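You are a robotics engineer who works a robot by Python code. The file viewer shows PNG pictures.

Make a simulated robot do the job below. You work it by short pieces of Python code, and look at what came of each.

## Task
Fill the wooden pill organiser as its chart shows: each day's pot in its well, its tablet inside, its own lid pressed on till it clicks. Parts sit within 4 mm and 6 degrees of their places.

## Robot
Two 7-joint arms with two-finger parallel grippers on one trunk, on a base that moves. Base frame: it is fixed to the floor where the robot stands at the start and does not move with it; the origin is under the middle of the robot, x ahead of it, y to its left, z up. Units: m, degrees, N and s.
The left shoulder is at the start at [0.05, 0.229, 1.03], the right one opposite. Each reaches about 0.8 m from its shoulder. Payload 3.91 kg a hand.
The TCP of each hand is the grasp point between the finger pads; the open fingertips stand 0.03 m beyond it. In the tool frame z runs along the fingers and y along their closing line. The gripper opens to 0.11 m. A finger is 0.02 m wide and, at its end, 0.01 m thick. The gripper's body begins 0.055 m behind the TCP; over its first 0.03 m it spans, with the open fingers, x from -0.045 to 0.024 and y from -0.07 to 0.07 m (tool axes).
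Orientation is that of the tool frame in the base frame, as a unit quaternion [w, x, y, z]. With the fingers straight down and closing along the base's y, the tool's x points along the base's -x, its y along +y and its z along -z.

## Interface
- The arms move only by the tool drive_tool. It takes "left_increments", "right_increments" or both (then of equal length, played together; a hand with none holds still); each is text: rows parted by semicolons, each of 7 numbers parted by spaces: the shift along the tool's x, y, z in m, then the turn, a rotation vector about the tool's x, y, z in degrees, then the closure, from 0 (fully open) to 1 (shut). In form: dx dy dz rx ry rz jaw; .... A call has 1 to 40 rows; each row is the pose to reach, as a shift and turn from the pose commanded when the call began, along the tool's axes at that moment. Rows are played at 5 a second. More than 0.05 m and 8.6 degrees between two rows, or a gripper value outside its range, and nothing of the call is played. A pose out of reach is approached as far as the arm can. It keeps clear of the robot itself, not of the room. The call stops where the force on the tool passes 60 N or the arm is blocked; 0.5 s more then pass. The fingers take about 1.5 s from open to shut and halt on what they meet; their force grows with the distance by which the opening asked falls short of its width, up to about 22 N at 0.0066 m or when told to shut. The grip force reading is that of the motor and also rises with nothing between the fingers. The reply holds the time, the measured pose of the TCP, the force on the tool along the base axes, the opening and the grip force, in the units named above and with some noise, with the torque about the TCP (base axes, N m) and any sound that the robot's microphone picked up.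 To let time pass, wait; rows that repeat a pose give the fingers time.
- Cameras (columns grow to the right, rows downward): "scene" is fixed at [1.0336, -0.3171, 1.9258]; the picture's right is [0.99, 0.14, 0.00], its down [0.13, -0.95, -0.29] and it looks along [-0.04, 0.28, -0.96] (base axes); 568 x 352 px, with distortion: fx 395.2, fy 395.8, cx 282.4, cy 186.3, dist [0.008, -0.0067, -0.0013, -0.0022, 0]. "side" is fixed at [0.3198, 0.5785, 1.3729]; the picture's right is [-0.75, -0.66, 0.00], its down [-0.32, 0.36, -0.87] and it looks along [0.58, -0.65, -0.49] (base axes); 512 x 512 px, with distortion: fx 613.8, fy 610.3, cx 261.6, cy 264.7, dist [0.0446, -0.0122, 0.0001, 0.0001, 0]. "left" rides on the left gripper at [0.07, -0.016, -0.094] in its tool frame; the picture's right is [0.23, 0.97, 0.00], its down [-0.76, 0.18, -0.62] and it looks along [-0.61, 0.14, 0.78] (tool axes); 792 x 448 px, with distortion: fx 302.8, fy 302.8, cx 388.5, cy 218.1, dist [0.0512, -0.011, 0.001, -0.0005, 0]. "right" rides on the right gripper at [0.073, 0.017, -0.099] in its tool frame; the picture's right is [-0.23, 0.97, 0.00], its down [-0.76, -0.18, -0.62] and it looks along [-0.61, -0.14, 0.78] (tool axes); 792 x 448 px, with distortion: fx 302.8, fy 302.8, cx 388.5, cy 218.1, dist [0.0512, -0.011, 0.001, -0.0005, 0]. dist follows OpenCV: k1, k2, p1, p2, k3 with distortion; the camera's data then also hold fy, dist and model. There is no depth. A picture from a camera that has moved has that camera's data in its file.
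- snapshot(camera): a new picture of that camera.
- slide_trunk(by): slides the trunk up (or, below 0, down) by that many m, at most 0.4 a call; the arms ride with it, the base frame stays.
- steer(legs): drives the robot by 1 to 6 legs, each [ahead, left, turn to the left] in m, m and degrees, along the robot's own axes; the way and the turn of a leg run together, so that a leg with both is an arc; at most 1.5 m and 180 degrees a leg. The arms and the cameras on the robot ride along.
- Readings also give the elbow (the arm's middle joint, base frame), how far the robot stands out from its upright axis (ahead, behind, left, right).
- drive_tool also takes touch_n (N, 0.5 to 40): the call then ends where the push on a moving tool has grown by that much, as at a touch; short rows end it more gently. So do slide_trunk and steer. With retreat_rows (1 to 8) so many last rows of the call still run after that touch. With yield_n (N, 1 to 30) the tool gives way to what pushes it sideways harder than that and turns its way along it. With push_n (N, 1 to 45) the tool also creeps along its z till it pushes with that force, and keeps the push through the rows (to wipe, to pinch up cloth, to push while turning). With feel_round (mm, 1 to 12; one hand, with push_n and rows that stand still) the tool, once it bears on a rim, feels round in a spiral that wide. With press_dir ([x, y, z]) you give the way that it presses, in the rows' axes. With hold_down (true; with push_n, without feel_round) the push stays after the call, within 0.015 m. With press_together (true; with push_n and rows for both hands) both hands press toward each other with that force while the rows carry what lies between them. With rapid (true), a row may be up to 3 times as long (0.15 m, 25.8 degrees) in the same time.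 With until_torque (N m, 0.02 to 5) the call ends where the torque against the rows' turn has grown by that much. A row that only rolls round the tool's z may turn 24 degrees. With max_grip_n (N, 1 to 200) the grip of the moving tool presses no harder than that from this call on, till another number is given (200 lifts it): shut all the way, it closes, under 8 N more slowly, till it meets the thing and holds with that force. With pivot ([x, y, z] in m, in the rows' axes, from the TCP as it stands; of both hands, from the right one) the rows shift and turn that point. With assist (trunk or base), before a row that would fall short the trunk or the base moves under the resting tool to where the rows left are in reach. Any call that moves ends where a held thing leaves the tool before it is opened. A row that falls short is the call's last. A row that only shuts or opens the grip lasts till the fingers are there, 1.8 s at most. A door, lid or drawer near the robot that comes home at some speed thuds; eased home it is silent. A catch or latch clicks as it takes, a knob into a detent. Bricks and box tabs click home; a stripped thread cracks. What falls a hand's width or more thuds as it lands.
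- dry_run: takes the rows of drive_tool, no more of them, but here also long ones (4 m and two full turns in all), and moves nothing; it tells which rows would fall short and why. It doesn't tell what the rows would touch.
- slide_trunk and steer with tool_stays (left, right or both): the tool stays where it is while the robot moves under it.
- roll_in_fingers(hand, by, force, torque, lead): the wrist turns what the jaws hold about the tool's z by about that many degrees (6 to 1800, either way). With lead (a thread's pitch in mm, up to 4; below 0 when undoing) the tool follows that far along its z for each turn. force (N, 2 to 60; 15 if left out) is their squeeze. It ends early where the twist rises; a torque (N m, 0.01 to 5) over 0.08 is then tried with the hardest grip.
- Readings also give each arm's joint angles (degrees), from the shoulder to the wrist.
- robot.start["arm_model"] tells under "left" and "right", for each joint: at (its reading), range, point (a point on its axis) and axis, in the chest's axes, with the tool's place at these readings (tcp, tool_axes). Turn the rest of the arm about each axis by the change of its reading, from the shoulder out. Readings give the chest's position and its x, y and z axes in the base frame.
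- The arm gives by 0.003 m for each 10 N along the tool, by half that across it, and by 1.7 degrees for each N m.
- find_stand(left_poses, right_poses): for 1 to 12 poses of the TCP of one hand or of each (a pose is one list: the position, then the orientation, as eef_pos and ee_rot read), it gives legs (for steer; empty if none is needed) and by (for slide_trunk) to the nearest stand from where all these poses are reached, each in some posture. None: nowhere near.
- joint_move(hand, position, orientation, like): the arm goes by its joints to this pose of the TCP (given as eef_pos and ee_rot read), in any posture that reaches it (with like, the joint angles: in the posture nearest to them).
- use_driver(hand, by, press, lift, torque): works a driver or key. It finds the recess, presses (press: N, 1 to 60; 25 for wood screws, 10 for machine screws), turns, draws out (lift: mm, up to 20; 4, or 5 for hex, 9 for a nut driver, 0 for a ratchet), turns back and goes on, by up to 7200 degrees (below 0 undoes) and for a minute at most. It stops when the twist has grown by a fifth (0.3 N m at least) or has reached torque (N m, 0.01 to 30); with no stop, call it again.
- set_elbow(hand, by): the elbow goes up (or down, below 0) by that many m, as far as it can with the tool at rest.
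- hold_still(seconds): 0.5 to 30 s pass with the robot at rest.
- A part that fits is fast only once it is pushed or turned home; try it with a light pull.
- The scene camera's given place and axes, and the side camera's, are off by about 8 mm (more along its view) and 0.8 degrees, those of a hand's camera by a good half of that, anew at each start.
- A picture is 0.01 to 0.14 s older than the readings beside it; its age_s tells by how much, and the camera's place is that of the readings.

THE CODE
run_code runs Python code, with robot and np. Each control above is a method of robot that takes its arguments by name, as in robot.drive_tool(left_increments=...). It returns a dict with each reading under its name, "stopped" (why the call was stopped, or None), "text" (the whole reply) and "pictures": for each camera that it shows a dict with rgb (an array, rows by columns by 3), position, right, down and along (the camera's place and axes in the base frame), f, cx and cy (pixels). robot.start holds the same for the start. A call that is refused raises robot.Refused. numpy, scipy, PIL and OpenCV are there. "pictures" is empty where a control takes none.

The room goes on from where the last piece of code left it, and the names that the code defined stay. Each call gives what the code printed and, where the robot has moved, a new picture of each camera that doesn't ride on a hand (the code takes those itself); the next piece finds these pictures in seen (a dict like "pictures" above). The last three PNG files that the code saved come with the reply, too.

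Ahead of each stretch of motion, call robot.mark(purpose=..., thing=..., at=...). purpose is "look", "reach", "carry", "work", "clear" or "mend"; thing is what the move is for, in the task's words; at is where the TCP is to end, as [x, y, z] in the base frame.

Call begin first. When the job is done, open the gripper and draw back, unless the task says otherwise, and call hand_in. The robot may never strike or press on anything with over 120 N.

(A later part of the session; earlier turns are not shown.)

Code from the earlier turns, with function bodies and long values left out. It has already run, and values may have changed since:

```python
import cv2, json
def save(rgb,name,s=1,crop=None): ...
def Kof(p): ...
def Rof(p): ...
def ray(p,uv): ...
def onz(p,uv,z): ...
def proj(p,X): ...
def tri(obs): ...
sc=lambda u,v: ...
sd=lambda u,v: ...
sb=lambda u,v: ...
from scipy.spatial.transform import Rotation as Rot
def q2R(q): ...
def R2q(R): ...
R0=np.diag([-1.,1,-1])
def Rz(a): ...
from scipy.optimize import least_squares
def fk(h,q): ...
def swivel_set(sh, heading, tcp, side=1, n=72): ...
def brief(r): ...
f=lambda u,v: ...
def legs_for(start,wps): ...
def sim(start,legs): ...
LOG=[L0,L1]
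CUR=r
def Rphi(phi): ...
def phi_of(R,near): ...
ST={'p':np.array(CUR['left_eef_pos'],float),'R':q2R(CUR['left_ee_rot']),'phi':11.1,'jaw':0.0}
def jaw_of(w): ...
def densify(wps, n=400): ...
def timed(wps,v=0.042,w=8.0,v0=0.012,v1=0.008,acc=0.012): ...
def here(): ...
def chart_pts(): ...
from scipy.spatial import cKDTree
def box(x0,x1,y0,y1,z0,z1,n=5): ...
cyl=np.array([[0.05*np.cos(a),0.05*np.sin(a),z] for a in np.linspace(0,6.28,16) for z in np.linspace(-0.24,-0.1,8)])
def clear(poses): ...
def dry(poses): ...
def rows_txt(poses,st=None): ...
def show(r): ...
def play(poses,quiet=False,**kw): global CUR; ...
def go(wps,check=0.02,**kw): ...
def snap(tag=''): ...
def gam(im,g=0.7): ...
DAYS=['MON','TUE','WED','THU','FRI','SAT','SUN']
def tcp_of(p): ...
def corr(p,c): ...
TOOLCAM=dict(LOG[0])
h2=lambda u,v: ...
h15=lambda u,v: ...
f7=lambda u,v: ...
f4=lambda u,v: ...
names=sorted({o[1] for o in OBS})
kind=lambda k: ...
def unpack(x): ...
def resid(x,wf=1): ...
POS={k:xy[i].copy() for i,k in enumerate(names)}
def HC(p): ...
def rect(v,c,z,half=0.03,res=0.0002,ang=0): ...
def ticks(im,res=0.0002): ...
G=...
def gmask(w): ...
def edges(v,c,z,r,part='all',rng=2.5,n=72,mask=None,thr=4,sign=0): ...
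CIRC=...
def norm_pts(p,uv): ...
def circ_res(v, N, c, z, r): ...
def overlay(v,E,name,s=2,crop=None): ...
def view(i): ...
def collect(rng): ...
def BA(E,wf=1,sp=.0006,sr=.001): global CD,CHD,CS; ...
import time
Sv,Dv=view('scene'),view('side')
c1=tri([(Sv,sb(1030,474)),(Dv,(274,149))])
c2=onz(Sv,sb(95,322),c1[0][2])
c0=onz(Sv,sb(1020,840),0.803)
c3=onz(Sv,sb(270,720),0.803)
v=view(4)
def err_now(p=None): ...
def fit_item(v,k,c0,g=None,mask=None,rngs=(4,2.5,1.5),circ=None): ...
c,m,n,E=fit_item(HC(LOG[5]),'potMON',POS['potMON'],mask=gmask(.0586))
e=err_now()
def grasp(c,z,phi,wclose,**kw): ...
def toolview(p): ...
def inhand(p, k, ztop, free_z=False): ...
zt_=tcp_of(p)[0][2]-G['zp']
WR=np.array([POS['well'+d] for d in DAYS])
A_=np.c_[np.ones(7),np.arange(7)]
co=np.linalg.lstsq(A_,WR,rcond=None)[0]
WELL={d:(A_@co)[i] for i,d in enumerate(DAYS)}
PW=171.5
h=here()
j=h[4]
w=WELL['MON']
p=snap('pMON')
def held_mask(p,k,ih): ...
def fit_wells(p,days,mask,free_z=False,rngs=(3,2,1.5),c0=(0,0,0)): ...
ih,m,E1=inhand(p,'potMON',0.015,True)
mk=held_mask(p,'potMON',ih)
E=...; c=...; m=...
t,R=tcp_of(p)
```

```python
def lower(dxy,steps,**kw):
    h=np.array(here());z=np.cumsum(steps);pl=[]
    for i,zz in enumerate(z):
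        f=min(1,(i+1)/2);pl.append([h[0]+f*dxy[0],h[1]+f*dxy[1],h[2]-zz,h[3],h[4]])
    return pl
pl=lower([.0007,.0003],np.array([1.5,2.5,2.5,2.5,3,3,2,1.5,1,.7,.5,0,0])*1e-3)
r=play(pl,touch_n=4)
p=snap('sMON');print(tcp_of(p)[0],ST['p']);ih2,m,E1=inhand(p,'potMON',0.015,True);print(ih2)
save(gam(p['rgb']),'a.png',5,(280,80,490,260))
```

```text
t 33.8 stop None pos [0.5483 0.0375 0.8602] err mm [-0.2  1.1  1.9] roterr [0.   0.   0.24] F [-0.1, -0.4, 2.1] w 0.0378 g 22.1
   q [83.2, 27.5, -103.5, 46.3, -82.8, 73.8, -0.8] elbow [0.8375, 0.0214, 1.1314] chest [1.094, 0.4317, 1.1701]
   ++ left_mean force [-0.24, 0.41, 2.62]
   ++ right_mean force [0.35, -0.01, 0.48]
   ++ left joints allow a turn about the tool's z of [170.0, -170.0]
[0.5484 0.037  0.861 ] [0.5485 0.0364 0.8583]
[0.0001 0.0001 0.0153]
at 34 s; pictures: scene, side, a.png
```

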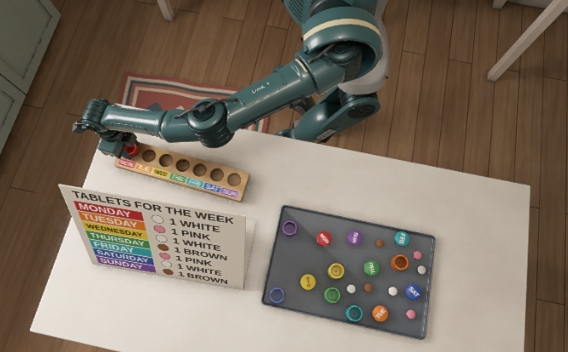

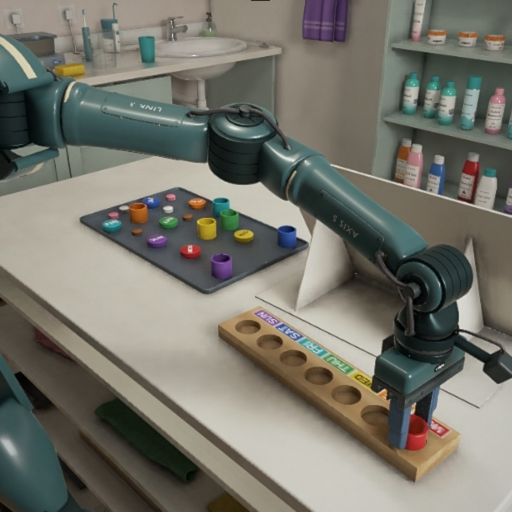

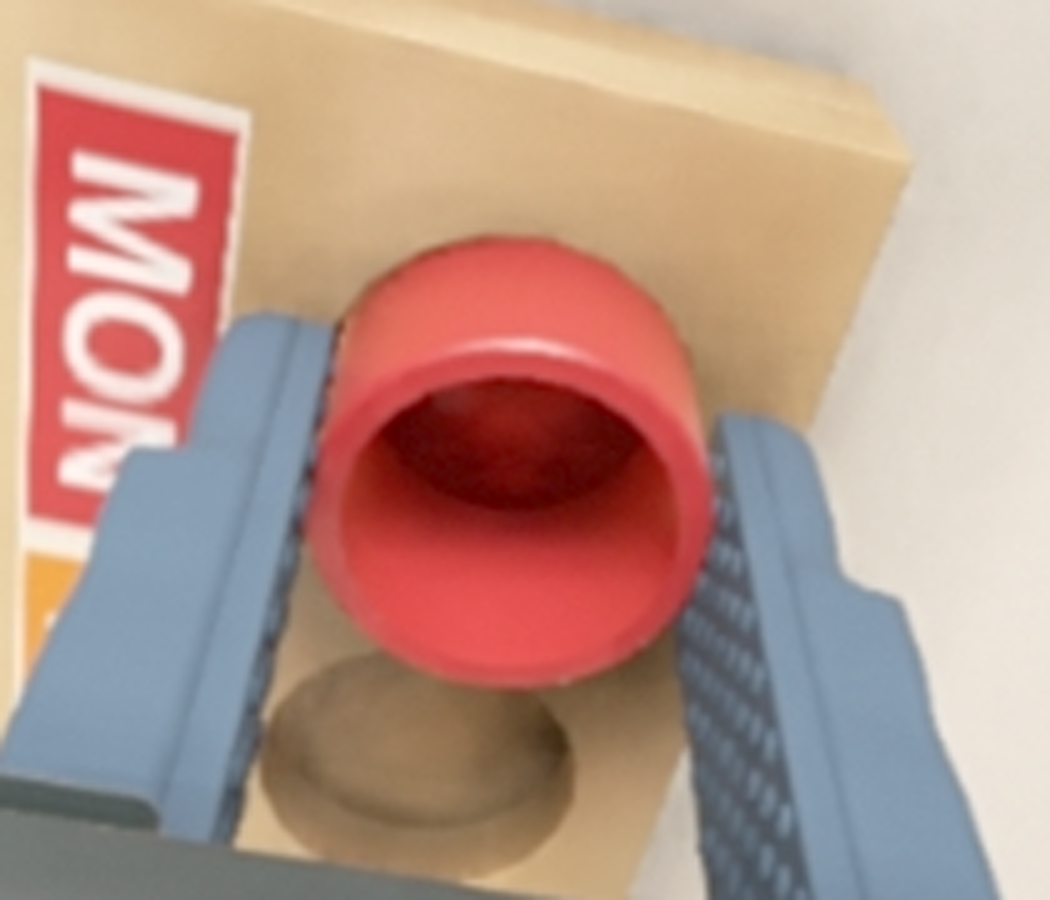

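```python
JP=jaw_of(0.056)
def corridor(a,b,z,pa,pb,ja,jb):
    # waypoints between a and b that keep off the chart's corner
    a=np.array(a[:2]);b=np.array(b[:2]);out=[]
    for x,ymin in((0.88,-0.02),(1.0,-0.06)):
        if min(a[0],b[0])+0.025<x<max(a[0],b[0])-0.025:
            f=(x-a[0])/(b[0]-a[0]);y=max(a[1]+f*(b[1]-a[1]),ymin);out.append((f,x,y))
    out.sort();pts=[a]+[np.array(o[1:]) for o in out]+[b];s=np.r_[0,np.cumsum([np.linalg.norm(pts[i+1]-pts[i]) for i in range(len(pts)-1)])];s/=s[-1]
    return [[q[0],q[1],z,pa+(pb-pa)*f,ja+(jb-ja)*min(1,2*f)] for q,f in zip(pts[1:-1],s[1:-1])]
def transit(tgt,zh,phi,jaw,zc=0.91,rise=0.028,via=None,j0=None):
    h=here()
    if j0 is not None: h[4]=j0
    a=np.array(h[:2]);b=np.array(tgt[:2])
    mid=corridor(a,b,zc,h[3],phi,h[4],jaw) if via is None else via
    n1=np.array(mid[0][:2]) if mid else b;n2=np.array(mid[-1][:2]) if mid else a
    u1=(n1-a)/np.linalg.norm(n1-a);u2=(n2-b)/np.linalg.norm(n2-b)
    W=[h]
    if rise: W.append([*(a+u1*.001),h[2]+rise,h[3],h[4]])
    d1=np.linalg.norm(n1-a);d2=np.linalg.norm(n2-b)
    if d1>0.07:
        f=0.035/d1;m=mid[0] if mid else [0,0,0,phi,jaw];W.append([*(a+u1*.035),max(zc-.004,h[2]+rise+.004),h[3]+(m[3]-h[3])*f,h[4]+(m[4]-h[4])*f])
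    W+=mid
    if d2>0.07:
        f=0.035/d2;m=mid[-1] if mid else h;W.append([*(b+u2*.035),max(zh+.006,zc-.006),phi+(m[3]-phi)*f*.5,jaw])
    W.append([*b,zh,phi,jaw])
    return timed(W,v=0.046,v0=.008,v1=.003,acc=.009)
def run(pl,check=0.02,**kw):
    pl=np.array(pl);c=clear(pl);t=dry(pl)
    if c<check or 'every row' not in t or len(pl)>40: raise RuntimeError(f'clear {c} {t} n={len(pl)}')
    return play(pl,**kw)
def release(w,thing):
    h=here();robot.mark(purpose='clear',thing=thing,at=[float(a) for a in h[:3]])
    return play([[*h[:4],jaw_of(w)]],quiet=True)
def release_and_reach(w,thing,tgt,zh,phi,jaw,nxt,zg,**kw):
    h=here();j=jaw_of(w);pl=np.vstack([[*h[:4],j],transit(tgt,zh,phi,jaw,j0=j,**kw)])
    robot.mark(purpose='reach',thing=nxt,at=[float(tgt[0]),float(tgt[1]),zg])
    return run(pl)
def locate(k,p=None,show_=True):
    p=p or snap('h'+k);v=HC(p);c,m,n,E=fit_item(v,k,POS[k],mask=gmask(p['w']));t,R=tcp_of(p)
    d=c-t[:2];print(k,'seen at',c,'prior',POS[k],'offset from TCP mm',d*1e3,'fit',round(m,2),n,'cam-cmd',err_now(p)*1e3)
    if show_: overlay(p,E,'a.png',3,(230,30,560,280))
    return d,m,n
pl=transit(POS['potTUE'],0.885,PW+10,JP,j0=JP);print(pl.round(3),clear(pl),dry(pl))
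r=release(0.056,'Monday pot');show(r)
robot.mark(purpose='reach',thing='Tuesday pot',at=[*map(float,POS['potTUE']),0.851])
r=run(transit(POS['potTUE'],0.885,PW+10,JP))
d,m,n=locate('potTUE')
```

```text
[[  0.549   0.036   0.871 171.5     0.491]
 [  0.552   0.036   0.891 171.524   0.491]
 [  0.577   0.032   0.905 171.851   0.491]
 [  0.615   0.025   0.907 172.326   0.491]
 [  0.66    0.019   0.908 172.875   0.491]
 [  0.704   0.012   0.909 173.424   0.491]
 [  0.749   0.005   0.909 173.972   0.491]
 [  0.794  -0.003   0.91  174.52    0.491]
 [  0.839  -0.011   0.91  175.071   0.491]
 [  0.883  -0.021   0.91  175.625   0.491]
 [  0.926  -0.034   0.91  176.175   0.491]
 [  0.969  -0.049   0.91  176.723   0.491]
 [  1.012  -0.064   0.91  177.285   0.491]
 [  1.055  -0.079   0.91  177.895   0.491]
 [  1.097  -0.094   0.91  178.54    0.491]
 [  1.14   -0.109   0.909 179.193   0.491]
 [  1.183  -0.125   0.908 179.829   0.491]
 [  1.225  -0.14    0.907 180.42    0.491]
 [  1.265  -0.155   0.906 180.903   0.491]
 [  1.297  -0.166   0.904 181.217   0.491]
 [  1.32   -0.174   0.899 181.388   0.491]
 [  1.333  -0.179   0.889 181.466   0.491]
 [  1.339  -0.181   0.885 181.5     0.491]] 0.043686771217496624 every row is in reach
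t 34.6 stop None pos [0.5485 0.0374 0.8599] err mm [-0.   1.   1.6] roterr [0.12 0.11 0.24] F [-0.1, -0.5, 0.5] w 0.0559 g 0.0
   q [83.1, 27.5, -103.5, 46.3, -82.8, 73.7, -0.8] elbow [0.8384, 0.0215, 1.132] chest [1.0938, 0.4316, 1.17]
   ++ left_mean force [0.29, 0.03, 0.47]
   ++ right_mean force [-0.02, 0.16, -0.05]
   ++ left joints allow a turn about the tool's z of [170.0, -170.0]
t 39.7 stop None pos [ 1.3393 -0.1804  0.8862] err mm [0.5 0.6 1.2] roterr [ 0.22  0.35 -0.35] F [0.9, -0.1, 1.6] w 0.0559 g 0.0
   q [56.1, 140.8, -123.3, 88.8, -47.7, 42.3, -89.9] elbow [1.3239, 0.0291, 1.2904] chest [1.0944, 0.4311, 1.1704]
   ++ left joints allow a turn about the tool's z of [90.0, -330.0]
potTUE seen at [ 1.3399 -0.1788] prior [ 1.3388 -0.181 ] offset from TCP mm [0.1128 1.7632] fit 0.31 130 cam-cmd [0.9479 0.3951 2.6245]
at 40 s; pictures: scene, side, a.png
```

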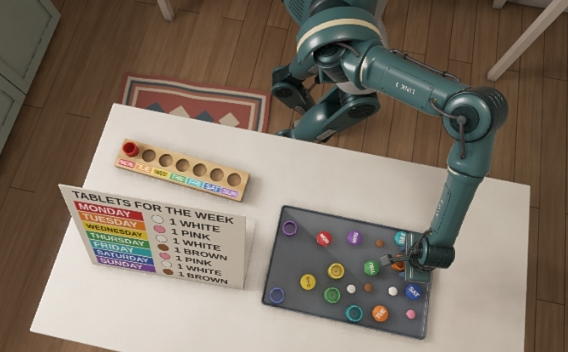

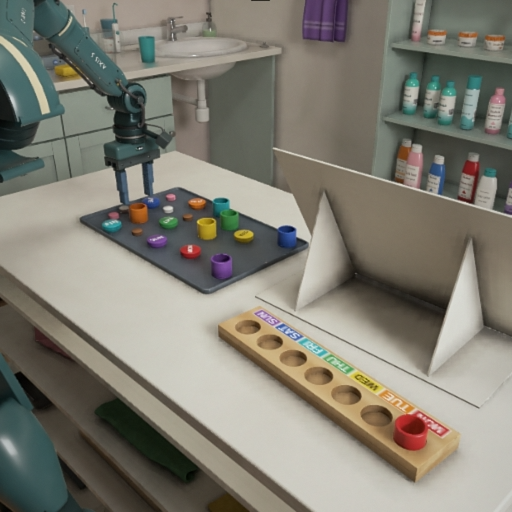

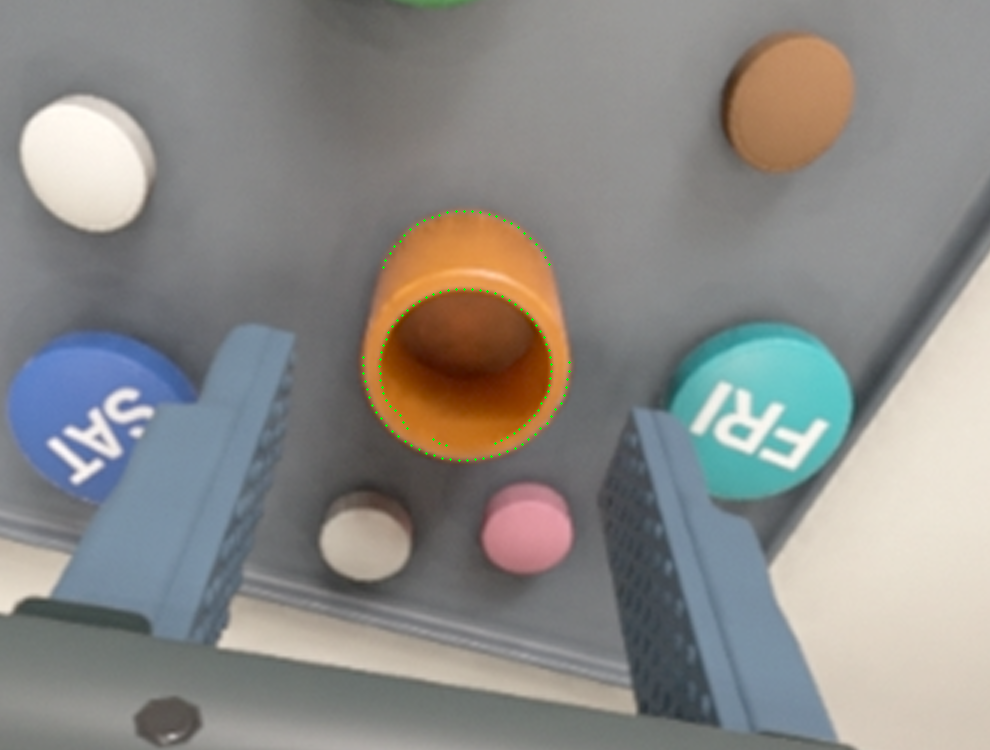

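```python
ZB=0.0013
def snap(tag=''):
    s=robot.snapshot(camera='left'); p=s['pictures']['left']; p['tag']=tag; p['tcp']=np.array(CUR['left_eef_pos'],float);p['R']=q2R(CUR['left_ee_rot']);p['cmd']=dict(ST);p['w']=CUR['left_grip_width']
    p['raw']=np.array(p['position']);t,R=tcp_of(p);best=(t+p['tcp']+2*(ST['p']+[0,0,ZB]))/4
    p['position']=p['raw']+best-t
    LOG.append(p); return p
def grasp(d,z,wclose,thing,v=0.016,**kw):
    h=here();t=np.array([h[0]+d[0],h[1]+d[1],z]);phi=h[3]
    robot.mark(purpose='reach',thing=thing,at=[float(a) for a in t])
    mid=[t[0],t[1],t[2]+0.55*(h[2]-t[2]),phi,h[4]]
    pl=timed([h,mid,[*t,phi,h[4]]],v=v,v0=.006,v1=.002,acc=.005)
    pl=np.vstack([pl,[*t,phi,h[4]],[*t,phi,jaw_of(wclose)]])
    return run(pl,check=.015,**kw)
def pot_place(day,thing,via=None):
    w=WELL[day];robot.mark(purpose='carry',thing=thing,at=[*map(float,w),0.860])
    r=run(transit(w,0.878,PW,ST['jaw'],zc=0.915,rise=0.036,via=via));assert r['stopped'] is None
    p=snap('p'+day);ih,m,E1=inhand(p,'pot'+day,0.015,True);mk=held_mask(p,'pot'+day,ih);i=DAYS.index(day)
    c,m2,E=fit_wells(p,DAYS[i:i+2],mk);t,R=tcp_of(p);dxy=WELL[day]+c[:2]-(t+R@(ih+[0,0,.033]))[:2]
    print('inhand',ih*1e3,round(m,2),'well corr',c*1e3,round(m2,2),[len(e) for e in E],'dxy',dxy*1e3)
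    overlay(p,E+E1,'b.png',4,(300,90,470,270))
    assert m<.5 and m2<.4 and np.abs(dxy).max()<.004 and len(E[0])>15 and abs(ih[2]-.015)<.002
    pl=lower(dxy,np.array([1.5,2.5,2.5,3,3.5,3,2,1,.3,0])*1e-3)
    r=play(pl,touch_n=5);assert r['stopped'] is None
    return r
def pot_cycle(day,d,thing,via=None):
    r=grasp(d,0.8503,0.030,thing);assert r['stopped'] is None and 0.036<r['left_grip_width']<0.040
    return pot_place(day,thing,via)
r=pot_cycle('TUE',d,'Tuesday pot')
p=snap('sTUE');save(gam(p['rgb']),'a.png',4,(280,0,490,260))
```

```text
t 41.6 stop None pos [ 1.3391 -0.1784  0.8516] err mm [0.2 0.8 1.3] roterr [ 0.23  0.23 -0.35] F [-0.3, 0.7, 0.9] w 0.0381 g 18.1
   q [60.2, 137.4, -128.5, 86.9, -48.6, 38.7, -89.4] elbow [1.3234, 0.0168, 1.2705] chest [1.0943, 0.431, 1.1704]
   ++ left_mean force [0.09, -0.07, -0.17]
   ++ right_mean force [0.38, -0.4, 0.05]
   ++ left joints allow a turn about the tool's z of [90.0, -330.0]
t 46.9 stop None pos [0.6    0.0295 0.8778] err mm [ 0.9  1.  -0.2] roterr [-0.01 -0.11  0.35] F [-0.3, -0.2, -0.1] w 0.0381 g 17.6
   q [57.2, 34.5, -48.7, 67.8, -122.8, 97.6, 2.0] elbow [0.8968, -0.0085, 1.0412] chest [1.0945, 0.4314, 1.1723]
   ++ left joints allow a turn about the tool's z of [180.0, -190.0]
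inhand [-0.1641  0.0056 14.7509] 0.17 well corr [ 0.0145  0.2621 -0.7318] 0.29 [45, 53] dxy [-0.2033 -0.3479]
t 49.0 stop None pos [0.5978 0.0281 0.8607] err mm [-1.1 -0.   2. ] roterr [0.13 0.22 0.24] F [1.2, 0.1, 3.2] w 0.0381 g 17.8
   q [56.0, 34.0, -49.3, 66.1, -123.2, 95.0, 1.0] elbow [0.8995, -0.0054, 1.0352] chest [1.095, 0.4317, 1.1724]
   ++ left joints allow a turn about the tool's z of [170.0, -190.0]
at 49 s; pictures: scene, side, b.png, a.png
```

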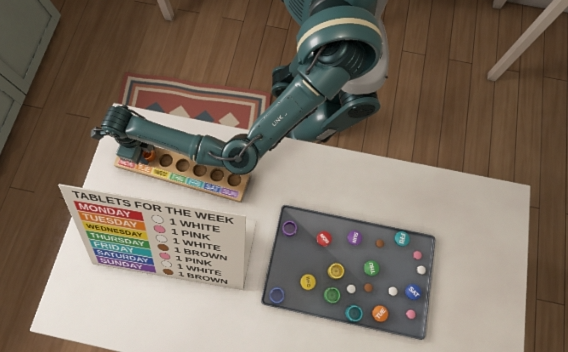

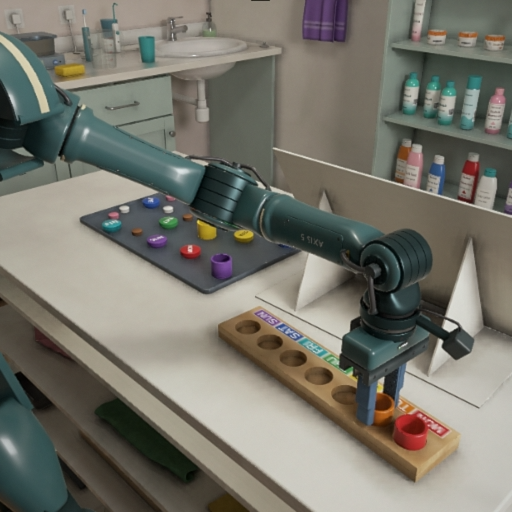

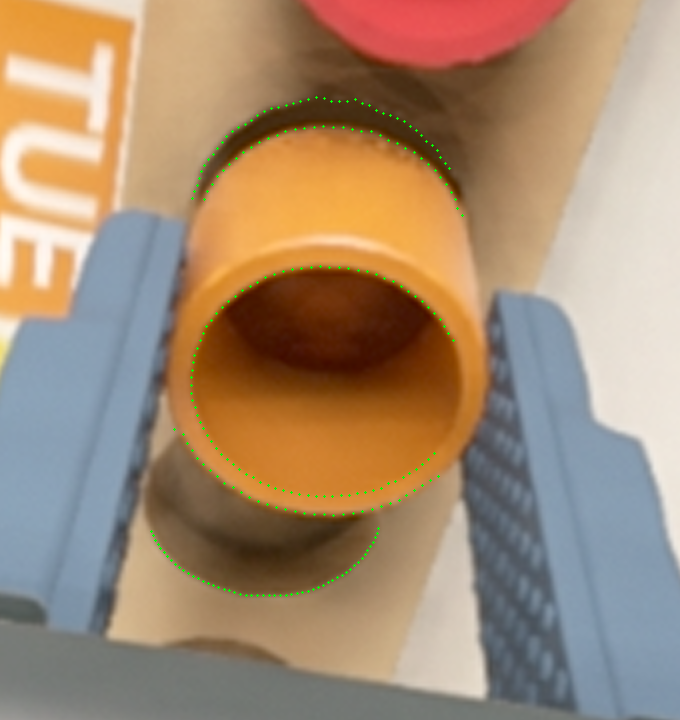

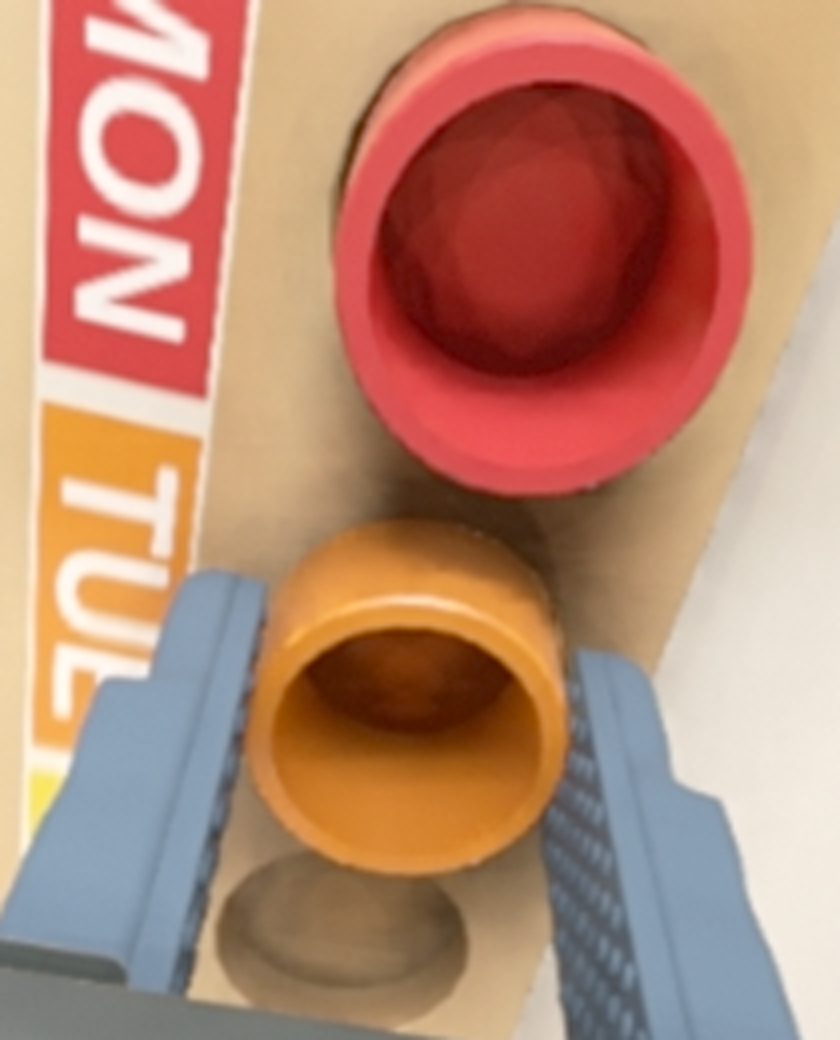

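```python
LEFT={k for k in names if kind(k)!='well'}-{'potMON','potTUE'}
RAD={'pot':.0191,'lid':.0198,'tab':.0104};TOP={'pot':.837,'lid':.8177,'tab':.8128}
tv=view('scene');TRAY=np.array([onz(tv,sc(*uv),0.808)[:2] for uv in [(172,86),(917,237),(864,737),(68,562)]]);print(TRAY)
def fclear(k,phi,w,ztip):
    R=Rphi(phi)[:2,:2];best=(1,None)
    F=np.array([[x,s*y] for x in np.linspace(-.01,.01,5) for y in np.linspace(w/2,w/2+.011,3) for s in(-1,1)])@R.T+POS[k]
    F2=np.array([[x,s*y] for x in np.linspace(-.01,.01,5) for y in np.linspace(w/2,w/2+.018,3) for s in(-1,1)])@R.T+POS[k]
    for o in LEFT-{k}:
        if TOP[kind(o)]>ztip-.002:
            c=np.linalg.norm((F2 if TOP[kind(o)]>ztip+.02 else F)-POS[o],axis=1).min()-RAD[kind(o)];best=min(best,(c,o))
    if ztip<.814:
        for i in range(4):
            a,b=TRAY[i],TRAY[(i+1)%4];u=(b-a)/np.linalg.norm(b-a);n=np.array([u[1],-u[0]]);best=min(best,(((F-a)@n).min(),'rim'))
    return round(best[0]*1e3),best[1]
def fetch_pot(prev,day,thing,phi,via=None):
    k='pot'+day;print('finger room',fclear(k,phi,.056,.821));assert fclear(k,phi,.056,.821)[0]>7
    pl=transit(POS[k],0.885,phi,JP,j0=JP,via=via);t=dry(pl);assert 'every' in t,t;assert clear(pl)>.02,clear(pl)
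    release(0.056,prev)
    robot.mark(purpose='reach',thing=thing,at=[*map(float,POS[k]),0.851])
    r=run(pl);assert r['stopped'] is None
    d,m,n=locate(k);assert m<.5 and n>80 and np.abs(d).max()<.006
    LEFT.discard(k);return d
print([(ph,fclear('potWED',ph,.056,.821)) for ph in range(170,260,15)])
d=fetch_pot('Tuesday pot','WED','Wednesday pot',215)
r=pot_cycle('WED',d,'Wednesday pot')
p=snap('sWED');save(gam(p['rgb']),'c.png',3,(280,0,490,260))
```

```text
[[ 1.0078 -0.0668]
 [ 1.4328 -0.0969]
 [ 1.4133 -0.364 ]
 [ 0.9871 -0.3319]]
[(170, (4, 'potTHU')), (185, (3, 'potTHU')), (200, (4, 'potTHU')), (215, (11, 'potTHU')), (230, (21, 'potTHU')), (245, (29, 'potTHU'))]
finger room (11, 'potTHU')
Traceback (most recent call last):
  File "code26", line 25, in <module>
    d=fetch_pot('Tuesday pot','WED','Wednesday pot',215)
  File "code26", line 18, in fetch_pot
    pl=transit(POS[k],0.885,phi,JP,j0=JP,via=via);t=dry(pl);assert 'every' in t,t;assert clear(pl)>.02,clear(pl)
                                                                                         ^^^^^^^^^^^^^
AssertionError: 0.013890631814887207
at 49 s; pictures: scene, side
```

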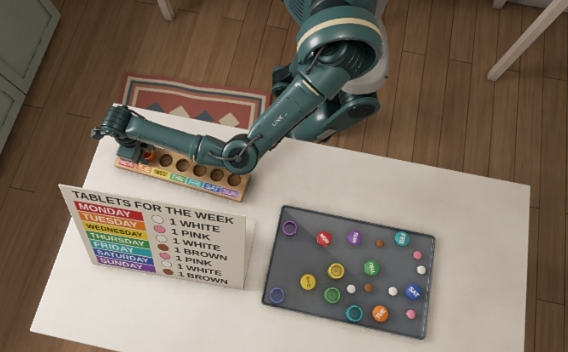

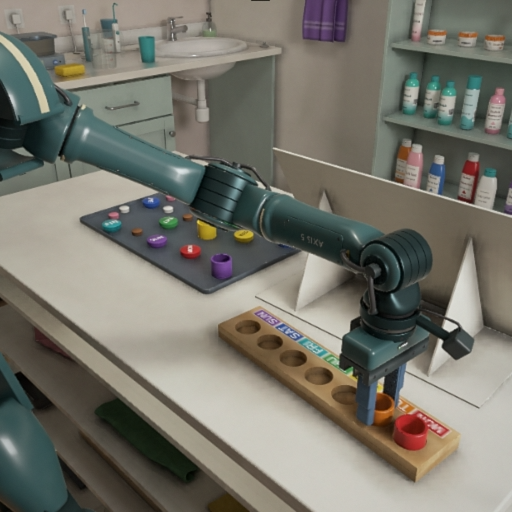

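```python
def corridor(a,b,z,pa,pb,ja,jb):
    a=np.array(a[:2]);b=np.array(b[:2]);out=[]
    for x,ymin in((0.88,-0.015),(1.005,-0.06)):
        if min(a[0],b[0])+0.025<x<max(a[0],b[0])-0.02:
            f=(x-a[0])/(b[0]-a[0]);y=max(a[1]+f*(b[1]-a[1]),ymin);out.append((f,x,y))
    out.sort();pts=[a]+[np.array(o[1:]) for o in out]+[b];s=np.r_[0,np.cumsum([np.linalg.norm(pts[i+1]-pts[i]) for i in range(len(pts)-1)])];s/=s[-1]
    return [[q[0],q[1],z,min(pa+(pb-pa)*f,max(PW+4,min(pa,pb))),ja+(jb-ja)*min(1,2*f)] for q,f in zip(pts[1:-1],s[1:-1])]
d=fetch_pot('Tuesday pot','WED','Wednesday pot',215)
r=pot_cycle('WED',d,'Wednesday pot')
p=snap('sWED');save(gam(p['rgb']),'c.png',3,(280,0,490,260))
```

```text
finger room (11, 'potTHU')
t 54.4 stop None pos [ 1.1691 -0.2262  0.8859] err mm [-0.2  0.1  0.9] roterr [-0.04 -0.25  0.02] F [0.2, 0.1, -0.2] w 0.0562 g 0.1
   q [40.3, 126.2, -100.6, 95.3, -54.1, 40.4, -27.0] elbow [1.2488, -0.0396, 1.2952] chest [1.0947, 0.4314, 1.1723]
   ++ left joints allow a turn about the tool's z of [150.0, -280.0]
potWED seen at [ 1.1715 -0.2254] prior [ 1.1693 -0.2263] offset from TCP mm [2.2679 0.9436] fit 0.11 136 cam-cmd [-0.0881 -0.0164  1.1813]
t 56.6 stop None pos [ 1.1726 -0.2245  0.8502] err mm [ 1.   0.8 -0.1] roterr [ 0.07 -0.22 -0.09] F [0.1, 0.0, 0.0] w 0.0375 g 21.2
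   q [41.5, 121.5, -105.5, 93.2, -53.8, 35.7, -27.4] elbow [1.2388, -0.0527, 1.2755] chest [1.0946, 0.4314, 1.1723]
   ++ left_mean force [0.07, 0.03, -0.02]
   ++ right_mean force [0.16, 0.11, 0.01]
   ++ left joints allow a turn about the tool's z of [150.0, -280.0]
t 60.8 stop None pos [0.6489 0.019  0.88  ] err mm [-1.4 -1.8  2. ] roterr [-0.22  0.13  0.12] F [-0.8, -0.2, -0.7] w 0.0375 g 21.9
   q [49.2, 42.4, -43.6, 82.5, -121.5, 100.2, 5.5] elbow [0.9442, -0.0378, 1.0274] chest [1.0948, 0.4307, 1.1706]
   ++ left joints allow a turn about the tool's z of [180.0, -180.0]
inhand [ 0.7962  0.048  13.5113] 0.21 well corr [ 0.6042  0.0953 -0.3898] 0.2 [23, 67] dxy [2.3778 0.9864]
t 63.0 stop None pos [0.6529 0.0215 0.8595] err mm [ 0.2 -0.3  0.8] roterr [-0.22  0.13  0.12] F [0.1, -0.8, 0.8] w 0.0375 g 21.8
   q [47.2, 42.4, -44.3, 82.3, -122.2, 97.7, 5.5] elbow [0.9476, -0.0328, 1.0185] chest [1.095, 0.4307, 1.1706]
   ++ left joints allow a turn about the tool's z of [180.0, -190.0]
at 63 s; pictures: scene, side, a.png, b.png, c.png
```

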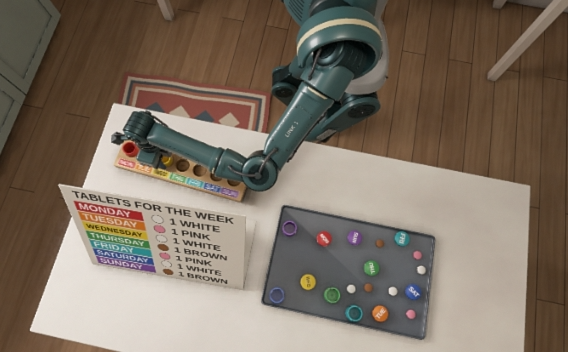

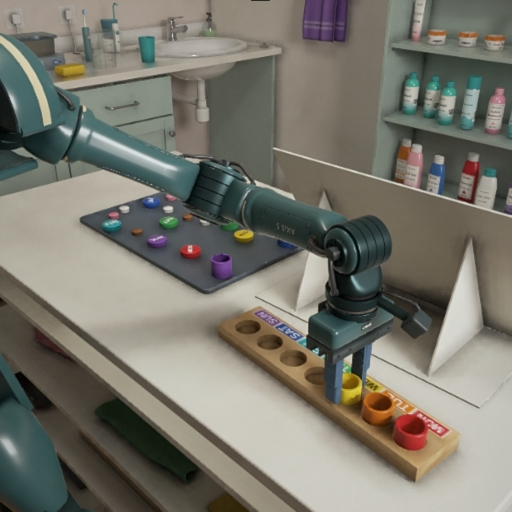

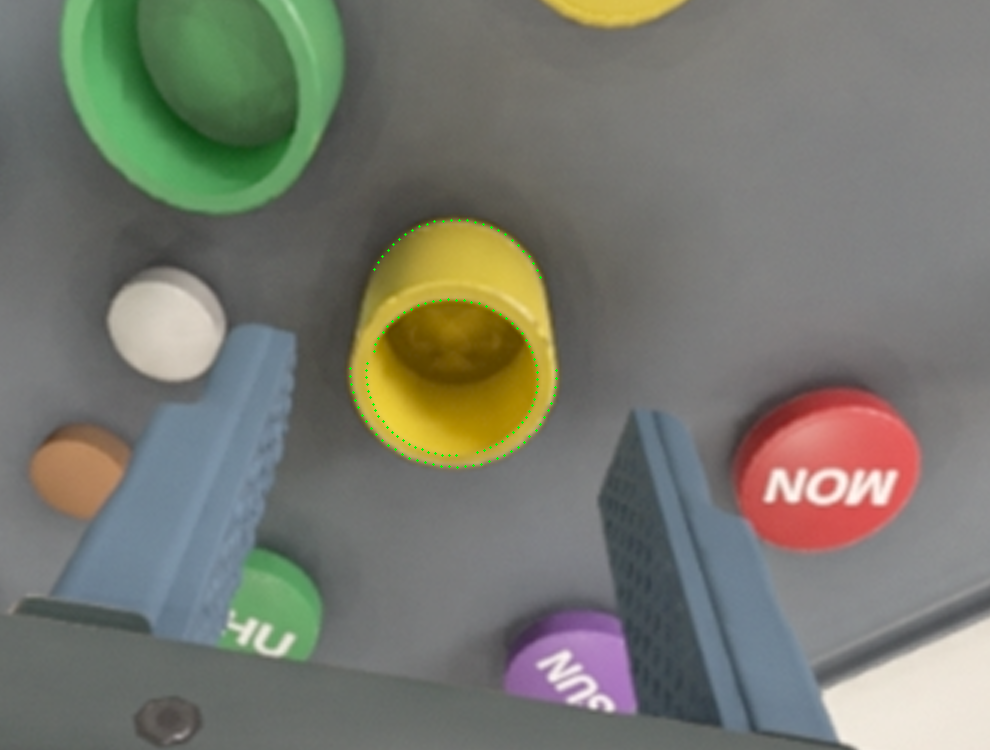

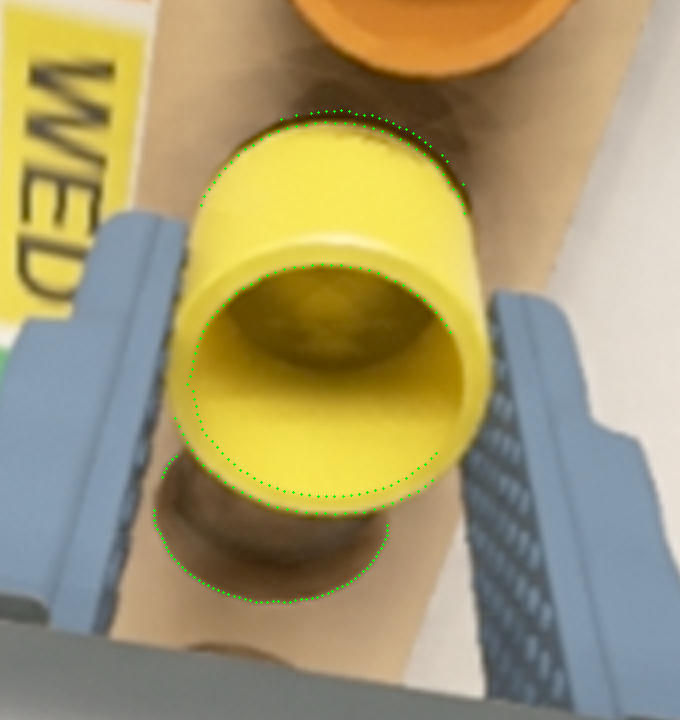

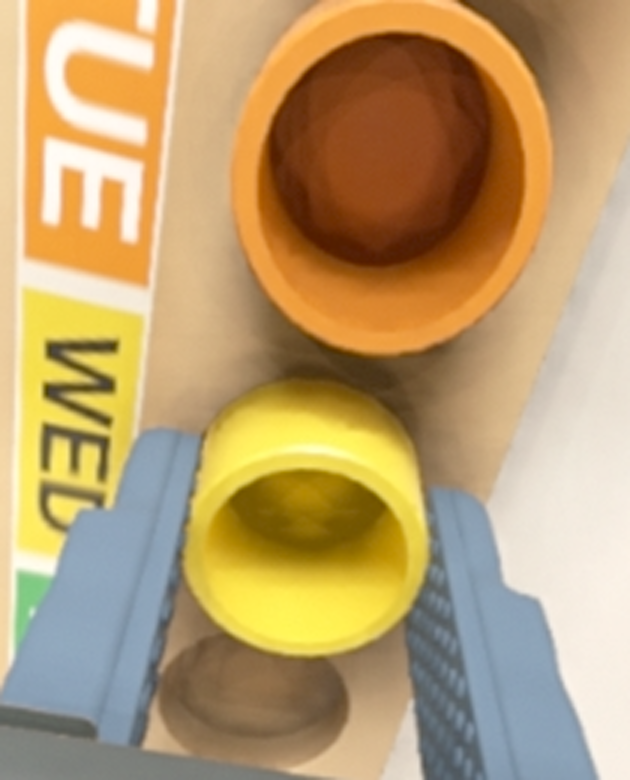

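```python
for p in LOG[6:]:
    if p['tag'][0] in 'ps' and p['tag'][1:] in DAYS:
        day=p['tag'][1:];i=DAYS.index(day)
        ih,m,E1=inhand(p,'pot'+day,0.015,True);mk=held_mask(p,'pot'+day,ih)
        c,m2,E=fit_wells(p,DAYS[i+(p['tag'][0]=='s'):i+2],mk);t,R=tcp_of(p)
        true=t-c
        print(p['tag'],'ih',(ih*1e3).round(1),'true-cmd',((true-p['cmd']['p'])*1e3).round(1),'pot-well',(((true+R@(ih+[0,0,.033]))[:2]-WELL[day])*1e3).round(1),'rot',Rot.from_matrix(R@p['cmd']['R'].T).as_rotvec(degrees=True).round(2),'age',p['age_s'],round(m2,2))
time.sleep(.5);p=snap('sWED2');print(p['raw']-LOG[-2]['raw'],p['age_s'],np.abs(p['rgb'].astype(float)-LOG[-2]['rgb']).mean())
```

```text
pMON ih [ 0.7  0.  14.5] true-cmd [ 0.2 -0.5  1.1] pot-well [-0.6 -0.4] rot [0.01 0.18 0.1 ] age 0.116 0.15
sMON ih [ 0.1  0.1 15.3] true-cmd [-0.1  0.3  2.7] pot-well [0.5 0.7] rot [-0.03  0.05  0.23] age 0.096 0.11
pTUE ih [-0.2  0.  14.8] true-cmd [0.  0.4 1.4] pot-well [0.2 0.3] rot [ 0.02 -0.01  0.29] age 0.102 0.29
sTUE ih [-0.5  0.1 15.3] true-cmd [ 0.1 -0.4  1.8] pot-well [ 0.3 -0.7] rot [0.12 0.19 0.17] age 0.116 0.1
pWED ih [ 0.8  0.  13.5] true-cmd [-1.5 -1.   1.9] pot-well [-2.4 -1. ] rot [-0.19  0.16  0.05] age 0.121 0.2
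sWED ih [ 0.2  0.  14.3] true-cmd [-1.  -0.9  1.6] pot-well [ 1. -0.] rot [-0.24  0.21  0.1 ] age 0.118 0.11
[0. 0. 0.] 0.118 7.414308636964887
at 63 s; pictures: none, as the robot has not moved
```

```python
def pot_place(day,thing,via=None):
    w=WELL[day];robot.mark(purpose='carry',thing=thing,at=[*map(float,w),0.860])
    r=run(transit(w+WOFF,0.878,PW,ST['jaw'],zc=0.915,rise=0.036,via=via));assert r['stopped'] is None
    time.sleep(.3);p=snap('p'+day);ih,m,E1=inhand(p,'pot'+day,0.015,True);mk=held_mask(p,'pot'+day,ih);i=DAYS.index(day)
    c,m2,E=fit_wells(p,DAYS[i:i+2],mk);t,R=tcp_of(p);B=t+R@(ih+[0,0,.033]);dxy=WELL[day]+c[:2]-B[:2]
    dz=np.clip(B[2]-G['zb']+.0004,.018,.022)
    print('inhand',ih*1e3,round(m,2),'well corr',c*1e3,round(m2,2),[len(e) for e in E],'dxy',dxy*1e3,'dz',dz)
    overlay(p,E+E1,'b.png',4,(300,90,470,270))
    assert m<.5 and m2<.4 and np.abs(dxy).max()<.004 and sum(len(e) for e in E)>30 and abs(ih[2]-.015)<.0025
    s=np.array([1.5,2.5,2.5,3,3.5,3,2,1,.3,0]);pl=lower(dxy,s/s.sum()*dz)
    r=play(pl,touch_n=5);assert r['stopped'] is None
    return r
WOFF=np.array([.0005,.0003])
d=fetch_pot('Wednesday pot','THU','Thursday pot',175)
r=pot_cycle('THU',d,'Thursday pot')
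p=snap('sTHU');save(gam(p['rgb']),'c.png',3,(280,0,490,260))
```

```text
finger room (31, 'potFRI')
t 67.8 stop None pos [ 1.1639 -0.2895  0.8875] err mm [-1.4 -1.3  2.5] roterr [-0.1   0.23 -0.16] F [-0.4, 0.5, -0.2] w 0.0555 g 0.0
   q [46.6, 118.3, -100.6, 77.5, -51.5, 50.1, -73.6] elbow [1.2401, -0.0584, 1.2589] chest [1.0942, 0.4309, 1.1731]
   ++ left joints allow a turn about the tool's z of [100.0, -310.0]
potTHU seen at [ 1.1673 -0.2879] prior [ 1.1653 -0.2882] offset from TCP mm [2.539  1.0221] fit 0.1 137 cam-cmd [-0.5533 -0.6319  1.8524]
t 69.9 stop None pos [ 1.1678 -0.287   0.8507] err mm [-0.   0.2  0.4] roterr [-0.1   0.23  0.3 ] F [-0.2, -0.8, 0.1] w 0.0369 g 21.8
   q [48.7, 114.4, -106.8, 75.1, -49.2, 45.8, -75.0] elbow [1.2302, -0.0712, 1.2404] chest [1.0942, 0.431, 1.1731]
   ++ left_mean force [-0.07, 0.0, 0.05]
   ++ right_mean force [0.09, -0.03, 0.01]
   ++ left joints allow a turn about the tool's z of [100.0, -310.0]
t 74.2 stop None pos [0.7014 0.0138 0.8781] err mm [-0.6  0.4  0.1] roterr [ 0.11 -0.12 -0.1 ] F [-0.1, 0.3, -0.5] w 0.0369 g 21.4
   q [41.3, 51.0, -40.3, 94.9, -117.7, 99.7, 8.9] elbow [0.9874, -0.062, 1.0267] chest [1.0951, 0.4304, 1.171]
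   ++ left joints allow a turn about the tool's z of [180.0, -170.0]
inhand [ 1.4067 -0.0001 14.5679] 0.17 well corr [ 0.3079  0.3308 -0.0148] 0.2 [17, 58] dxy [1.8729 0.0498] dz 0.019311983818638124
t 76.3 stop None pos [0.7037 0.0128 0.8608] err mm [-0.2 -0.7  2.1] roterr [ 0.11 -0.01 -0.1 ] F [0.2, -0.5, 2.0] w 0.0369 g 21.3
   q [39.6, 50.8, -41.0, 94.2, -118.7, 97.3, 8.7] elbow [0.993, -0.0576, 1.0229] chest [1.0953, 0.4305, 1.171]
   ++ left joints allow a turn about the tool's z of [180.0, -180.0]
at 76 s; pictures: scene, side, a.png, b.png, c.png
```

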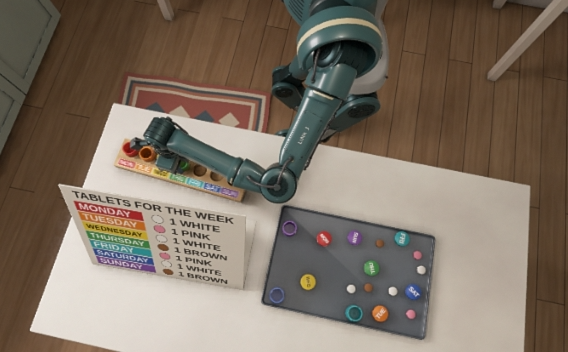

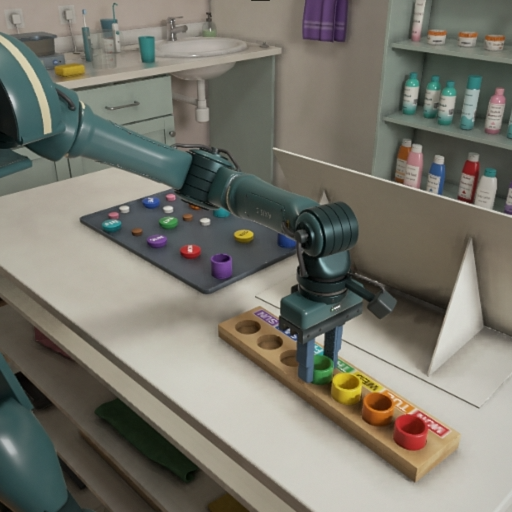

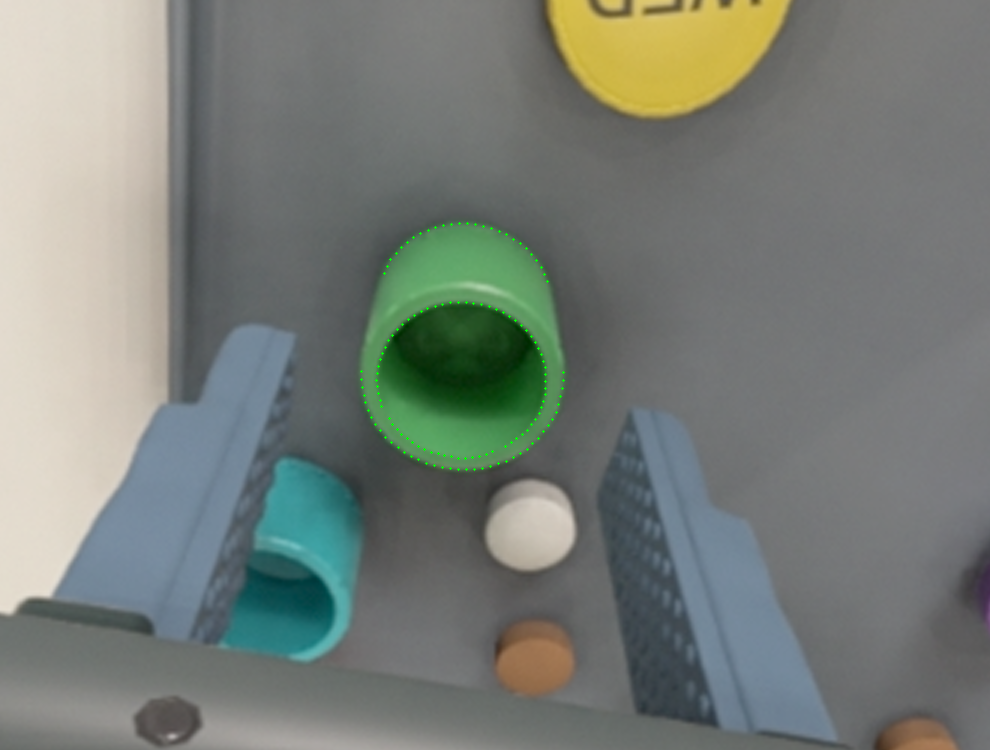

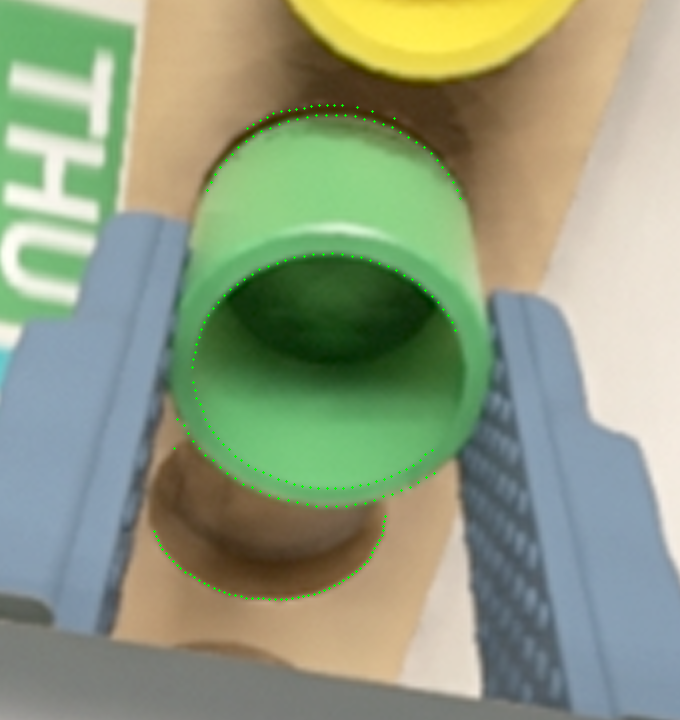

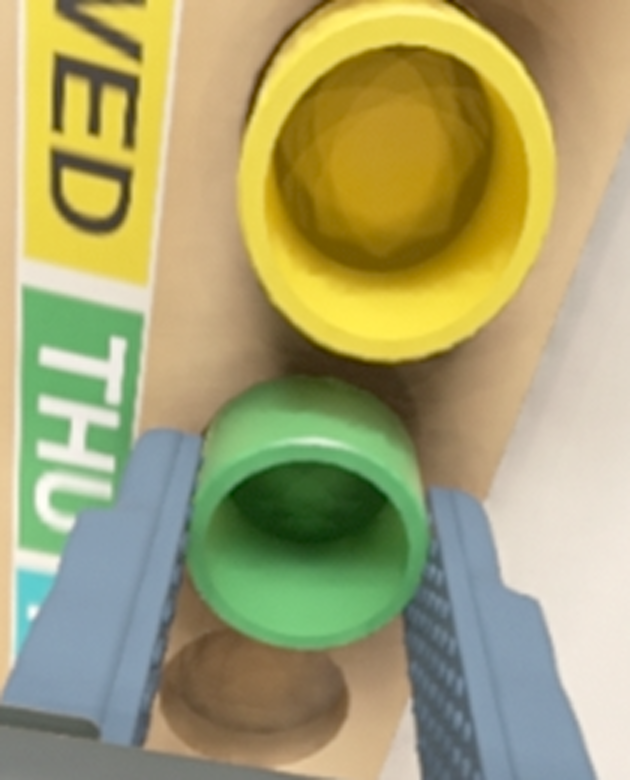

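```python
d=fetch_pot('Thursday pot','FRI','Friday pot',180)
r=pot_cycle('FRI',d,'Friday pot')
p=snap('sFRI');save(gam(p['rgb']),'c.png',3,(280,0,490,260))
for nm,t in {'SUN':POS['potSUN'],'SAT':POS['potSAT']}.items():
    print(nm,[(ph,round(clear([[*t,z,ph,0] for z in (.85,.87,.89)])*1e3)) for ph in range(80,370,15)])
```

```text
finger room (174, 'potSAT')
t 81.5 stop None pos [ 1.2226 -0.326   0.8852] err mm [0.4 2.8 0.2] roterr [0.11 0.23 0.  ] F [0.5, 0.7, 0.2] w 0.056 g 0.0
   q [56.8, 114.6, -111.4, 59.6, -45.3, 56.7, -82.8] elbow [1.241, -0.0697, 1.2314] chest [1.0959, 0.431, 1.1735]
   ++ left joints allow a turn about the tool's z of [90.0, -290.0]
potFRI seen at [ 1.225  -0.3279] prior [ 1.2222 -0.3288] offset from TCP mm [ 2.6309 -0.0729] fit 0.61 54 cam-cmd [0.2142 1.0027 1.2335]
Traceback (most recent call last):
  File "code30", line 2, in <module>
    d=fetch_pot('Thursday pot','FRI','Friday pot',180)
  File "code26", line 22, in fetch_pot
    d,m,n=locate(k);assert m<.5 and n>80 and np.abs(d).max()<.006
                           ^^^^^^^^^^^^^^^^^^^^^^^^^^^^^^^^^^^^^^
AssertionError
at 81 s; pictures: scene, side, a.png
```

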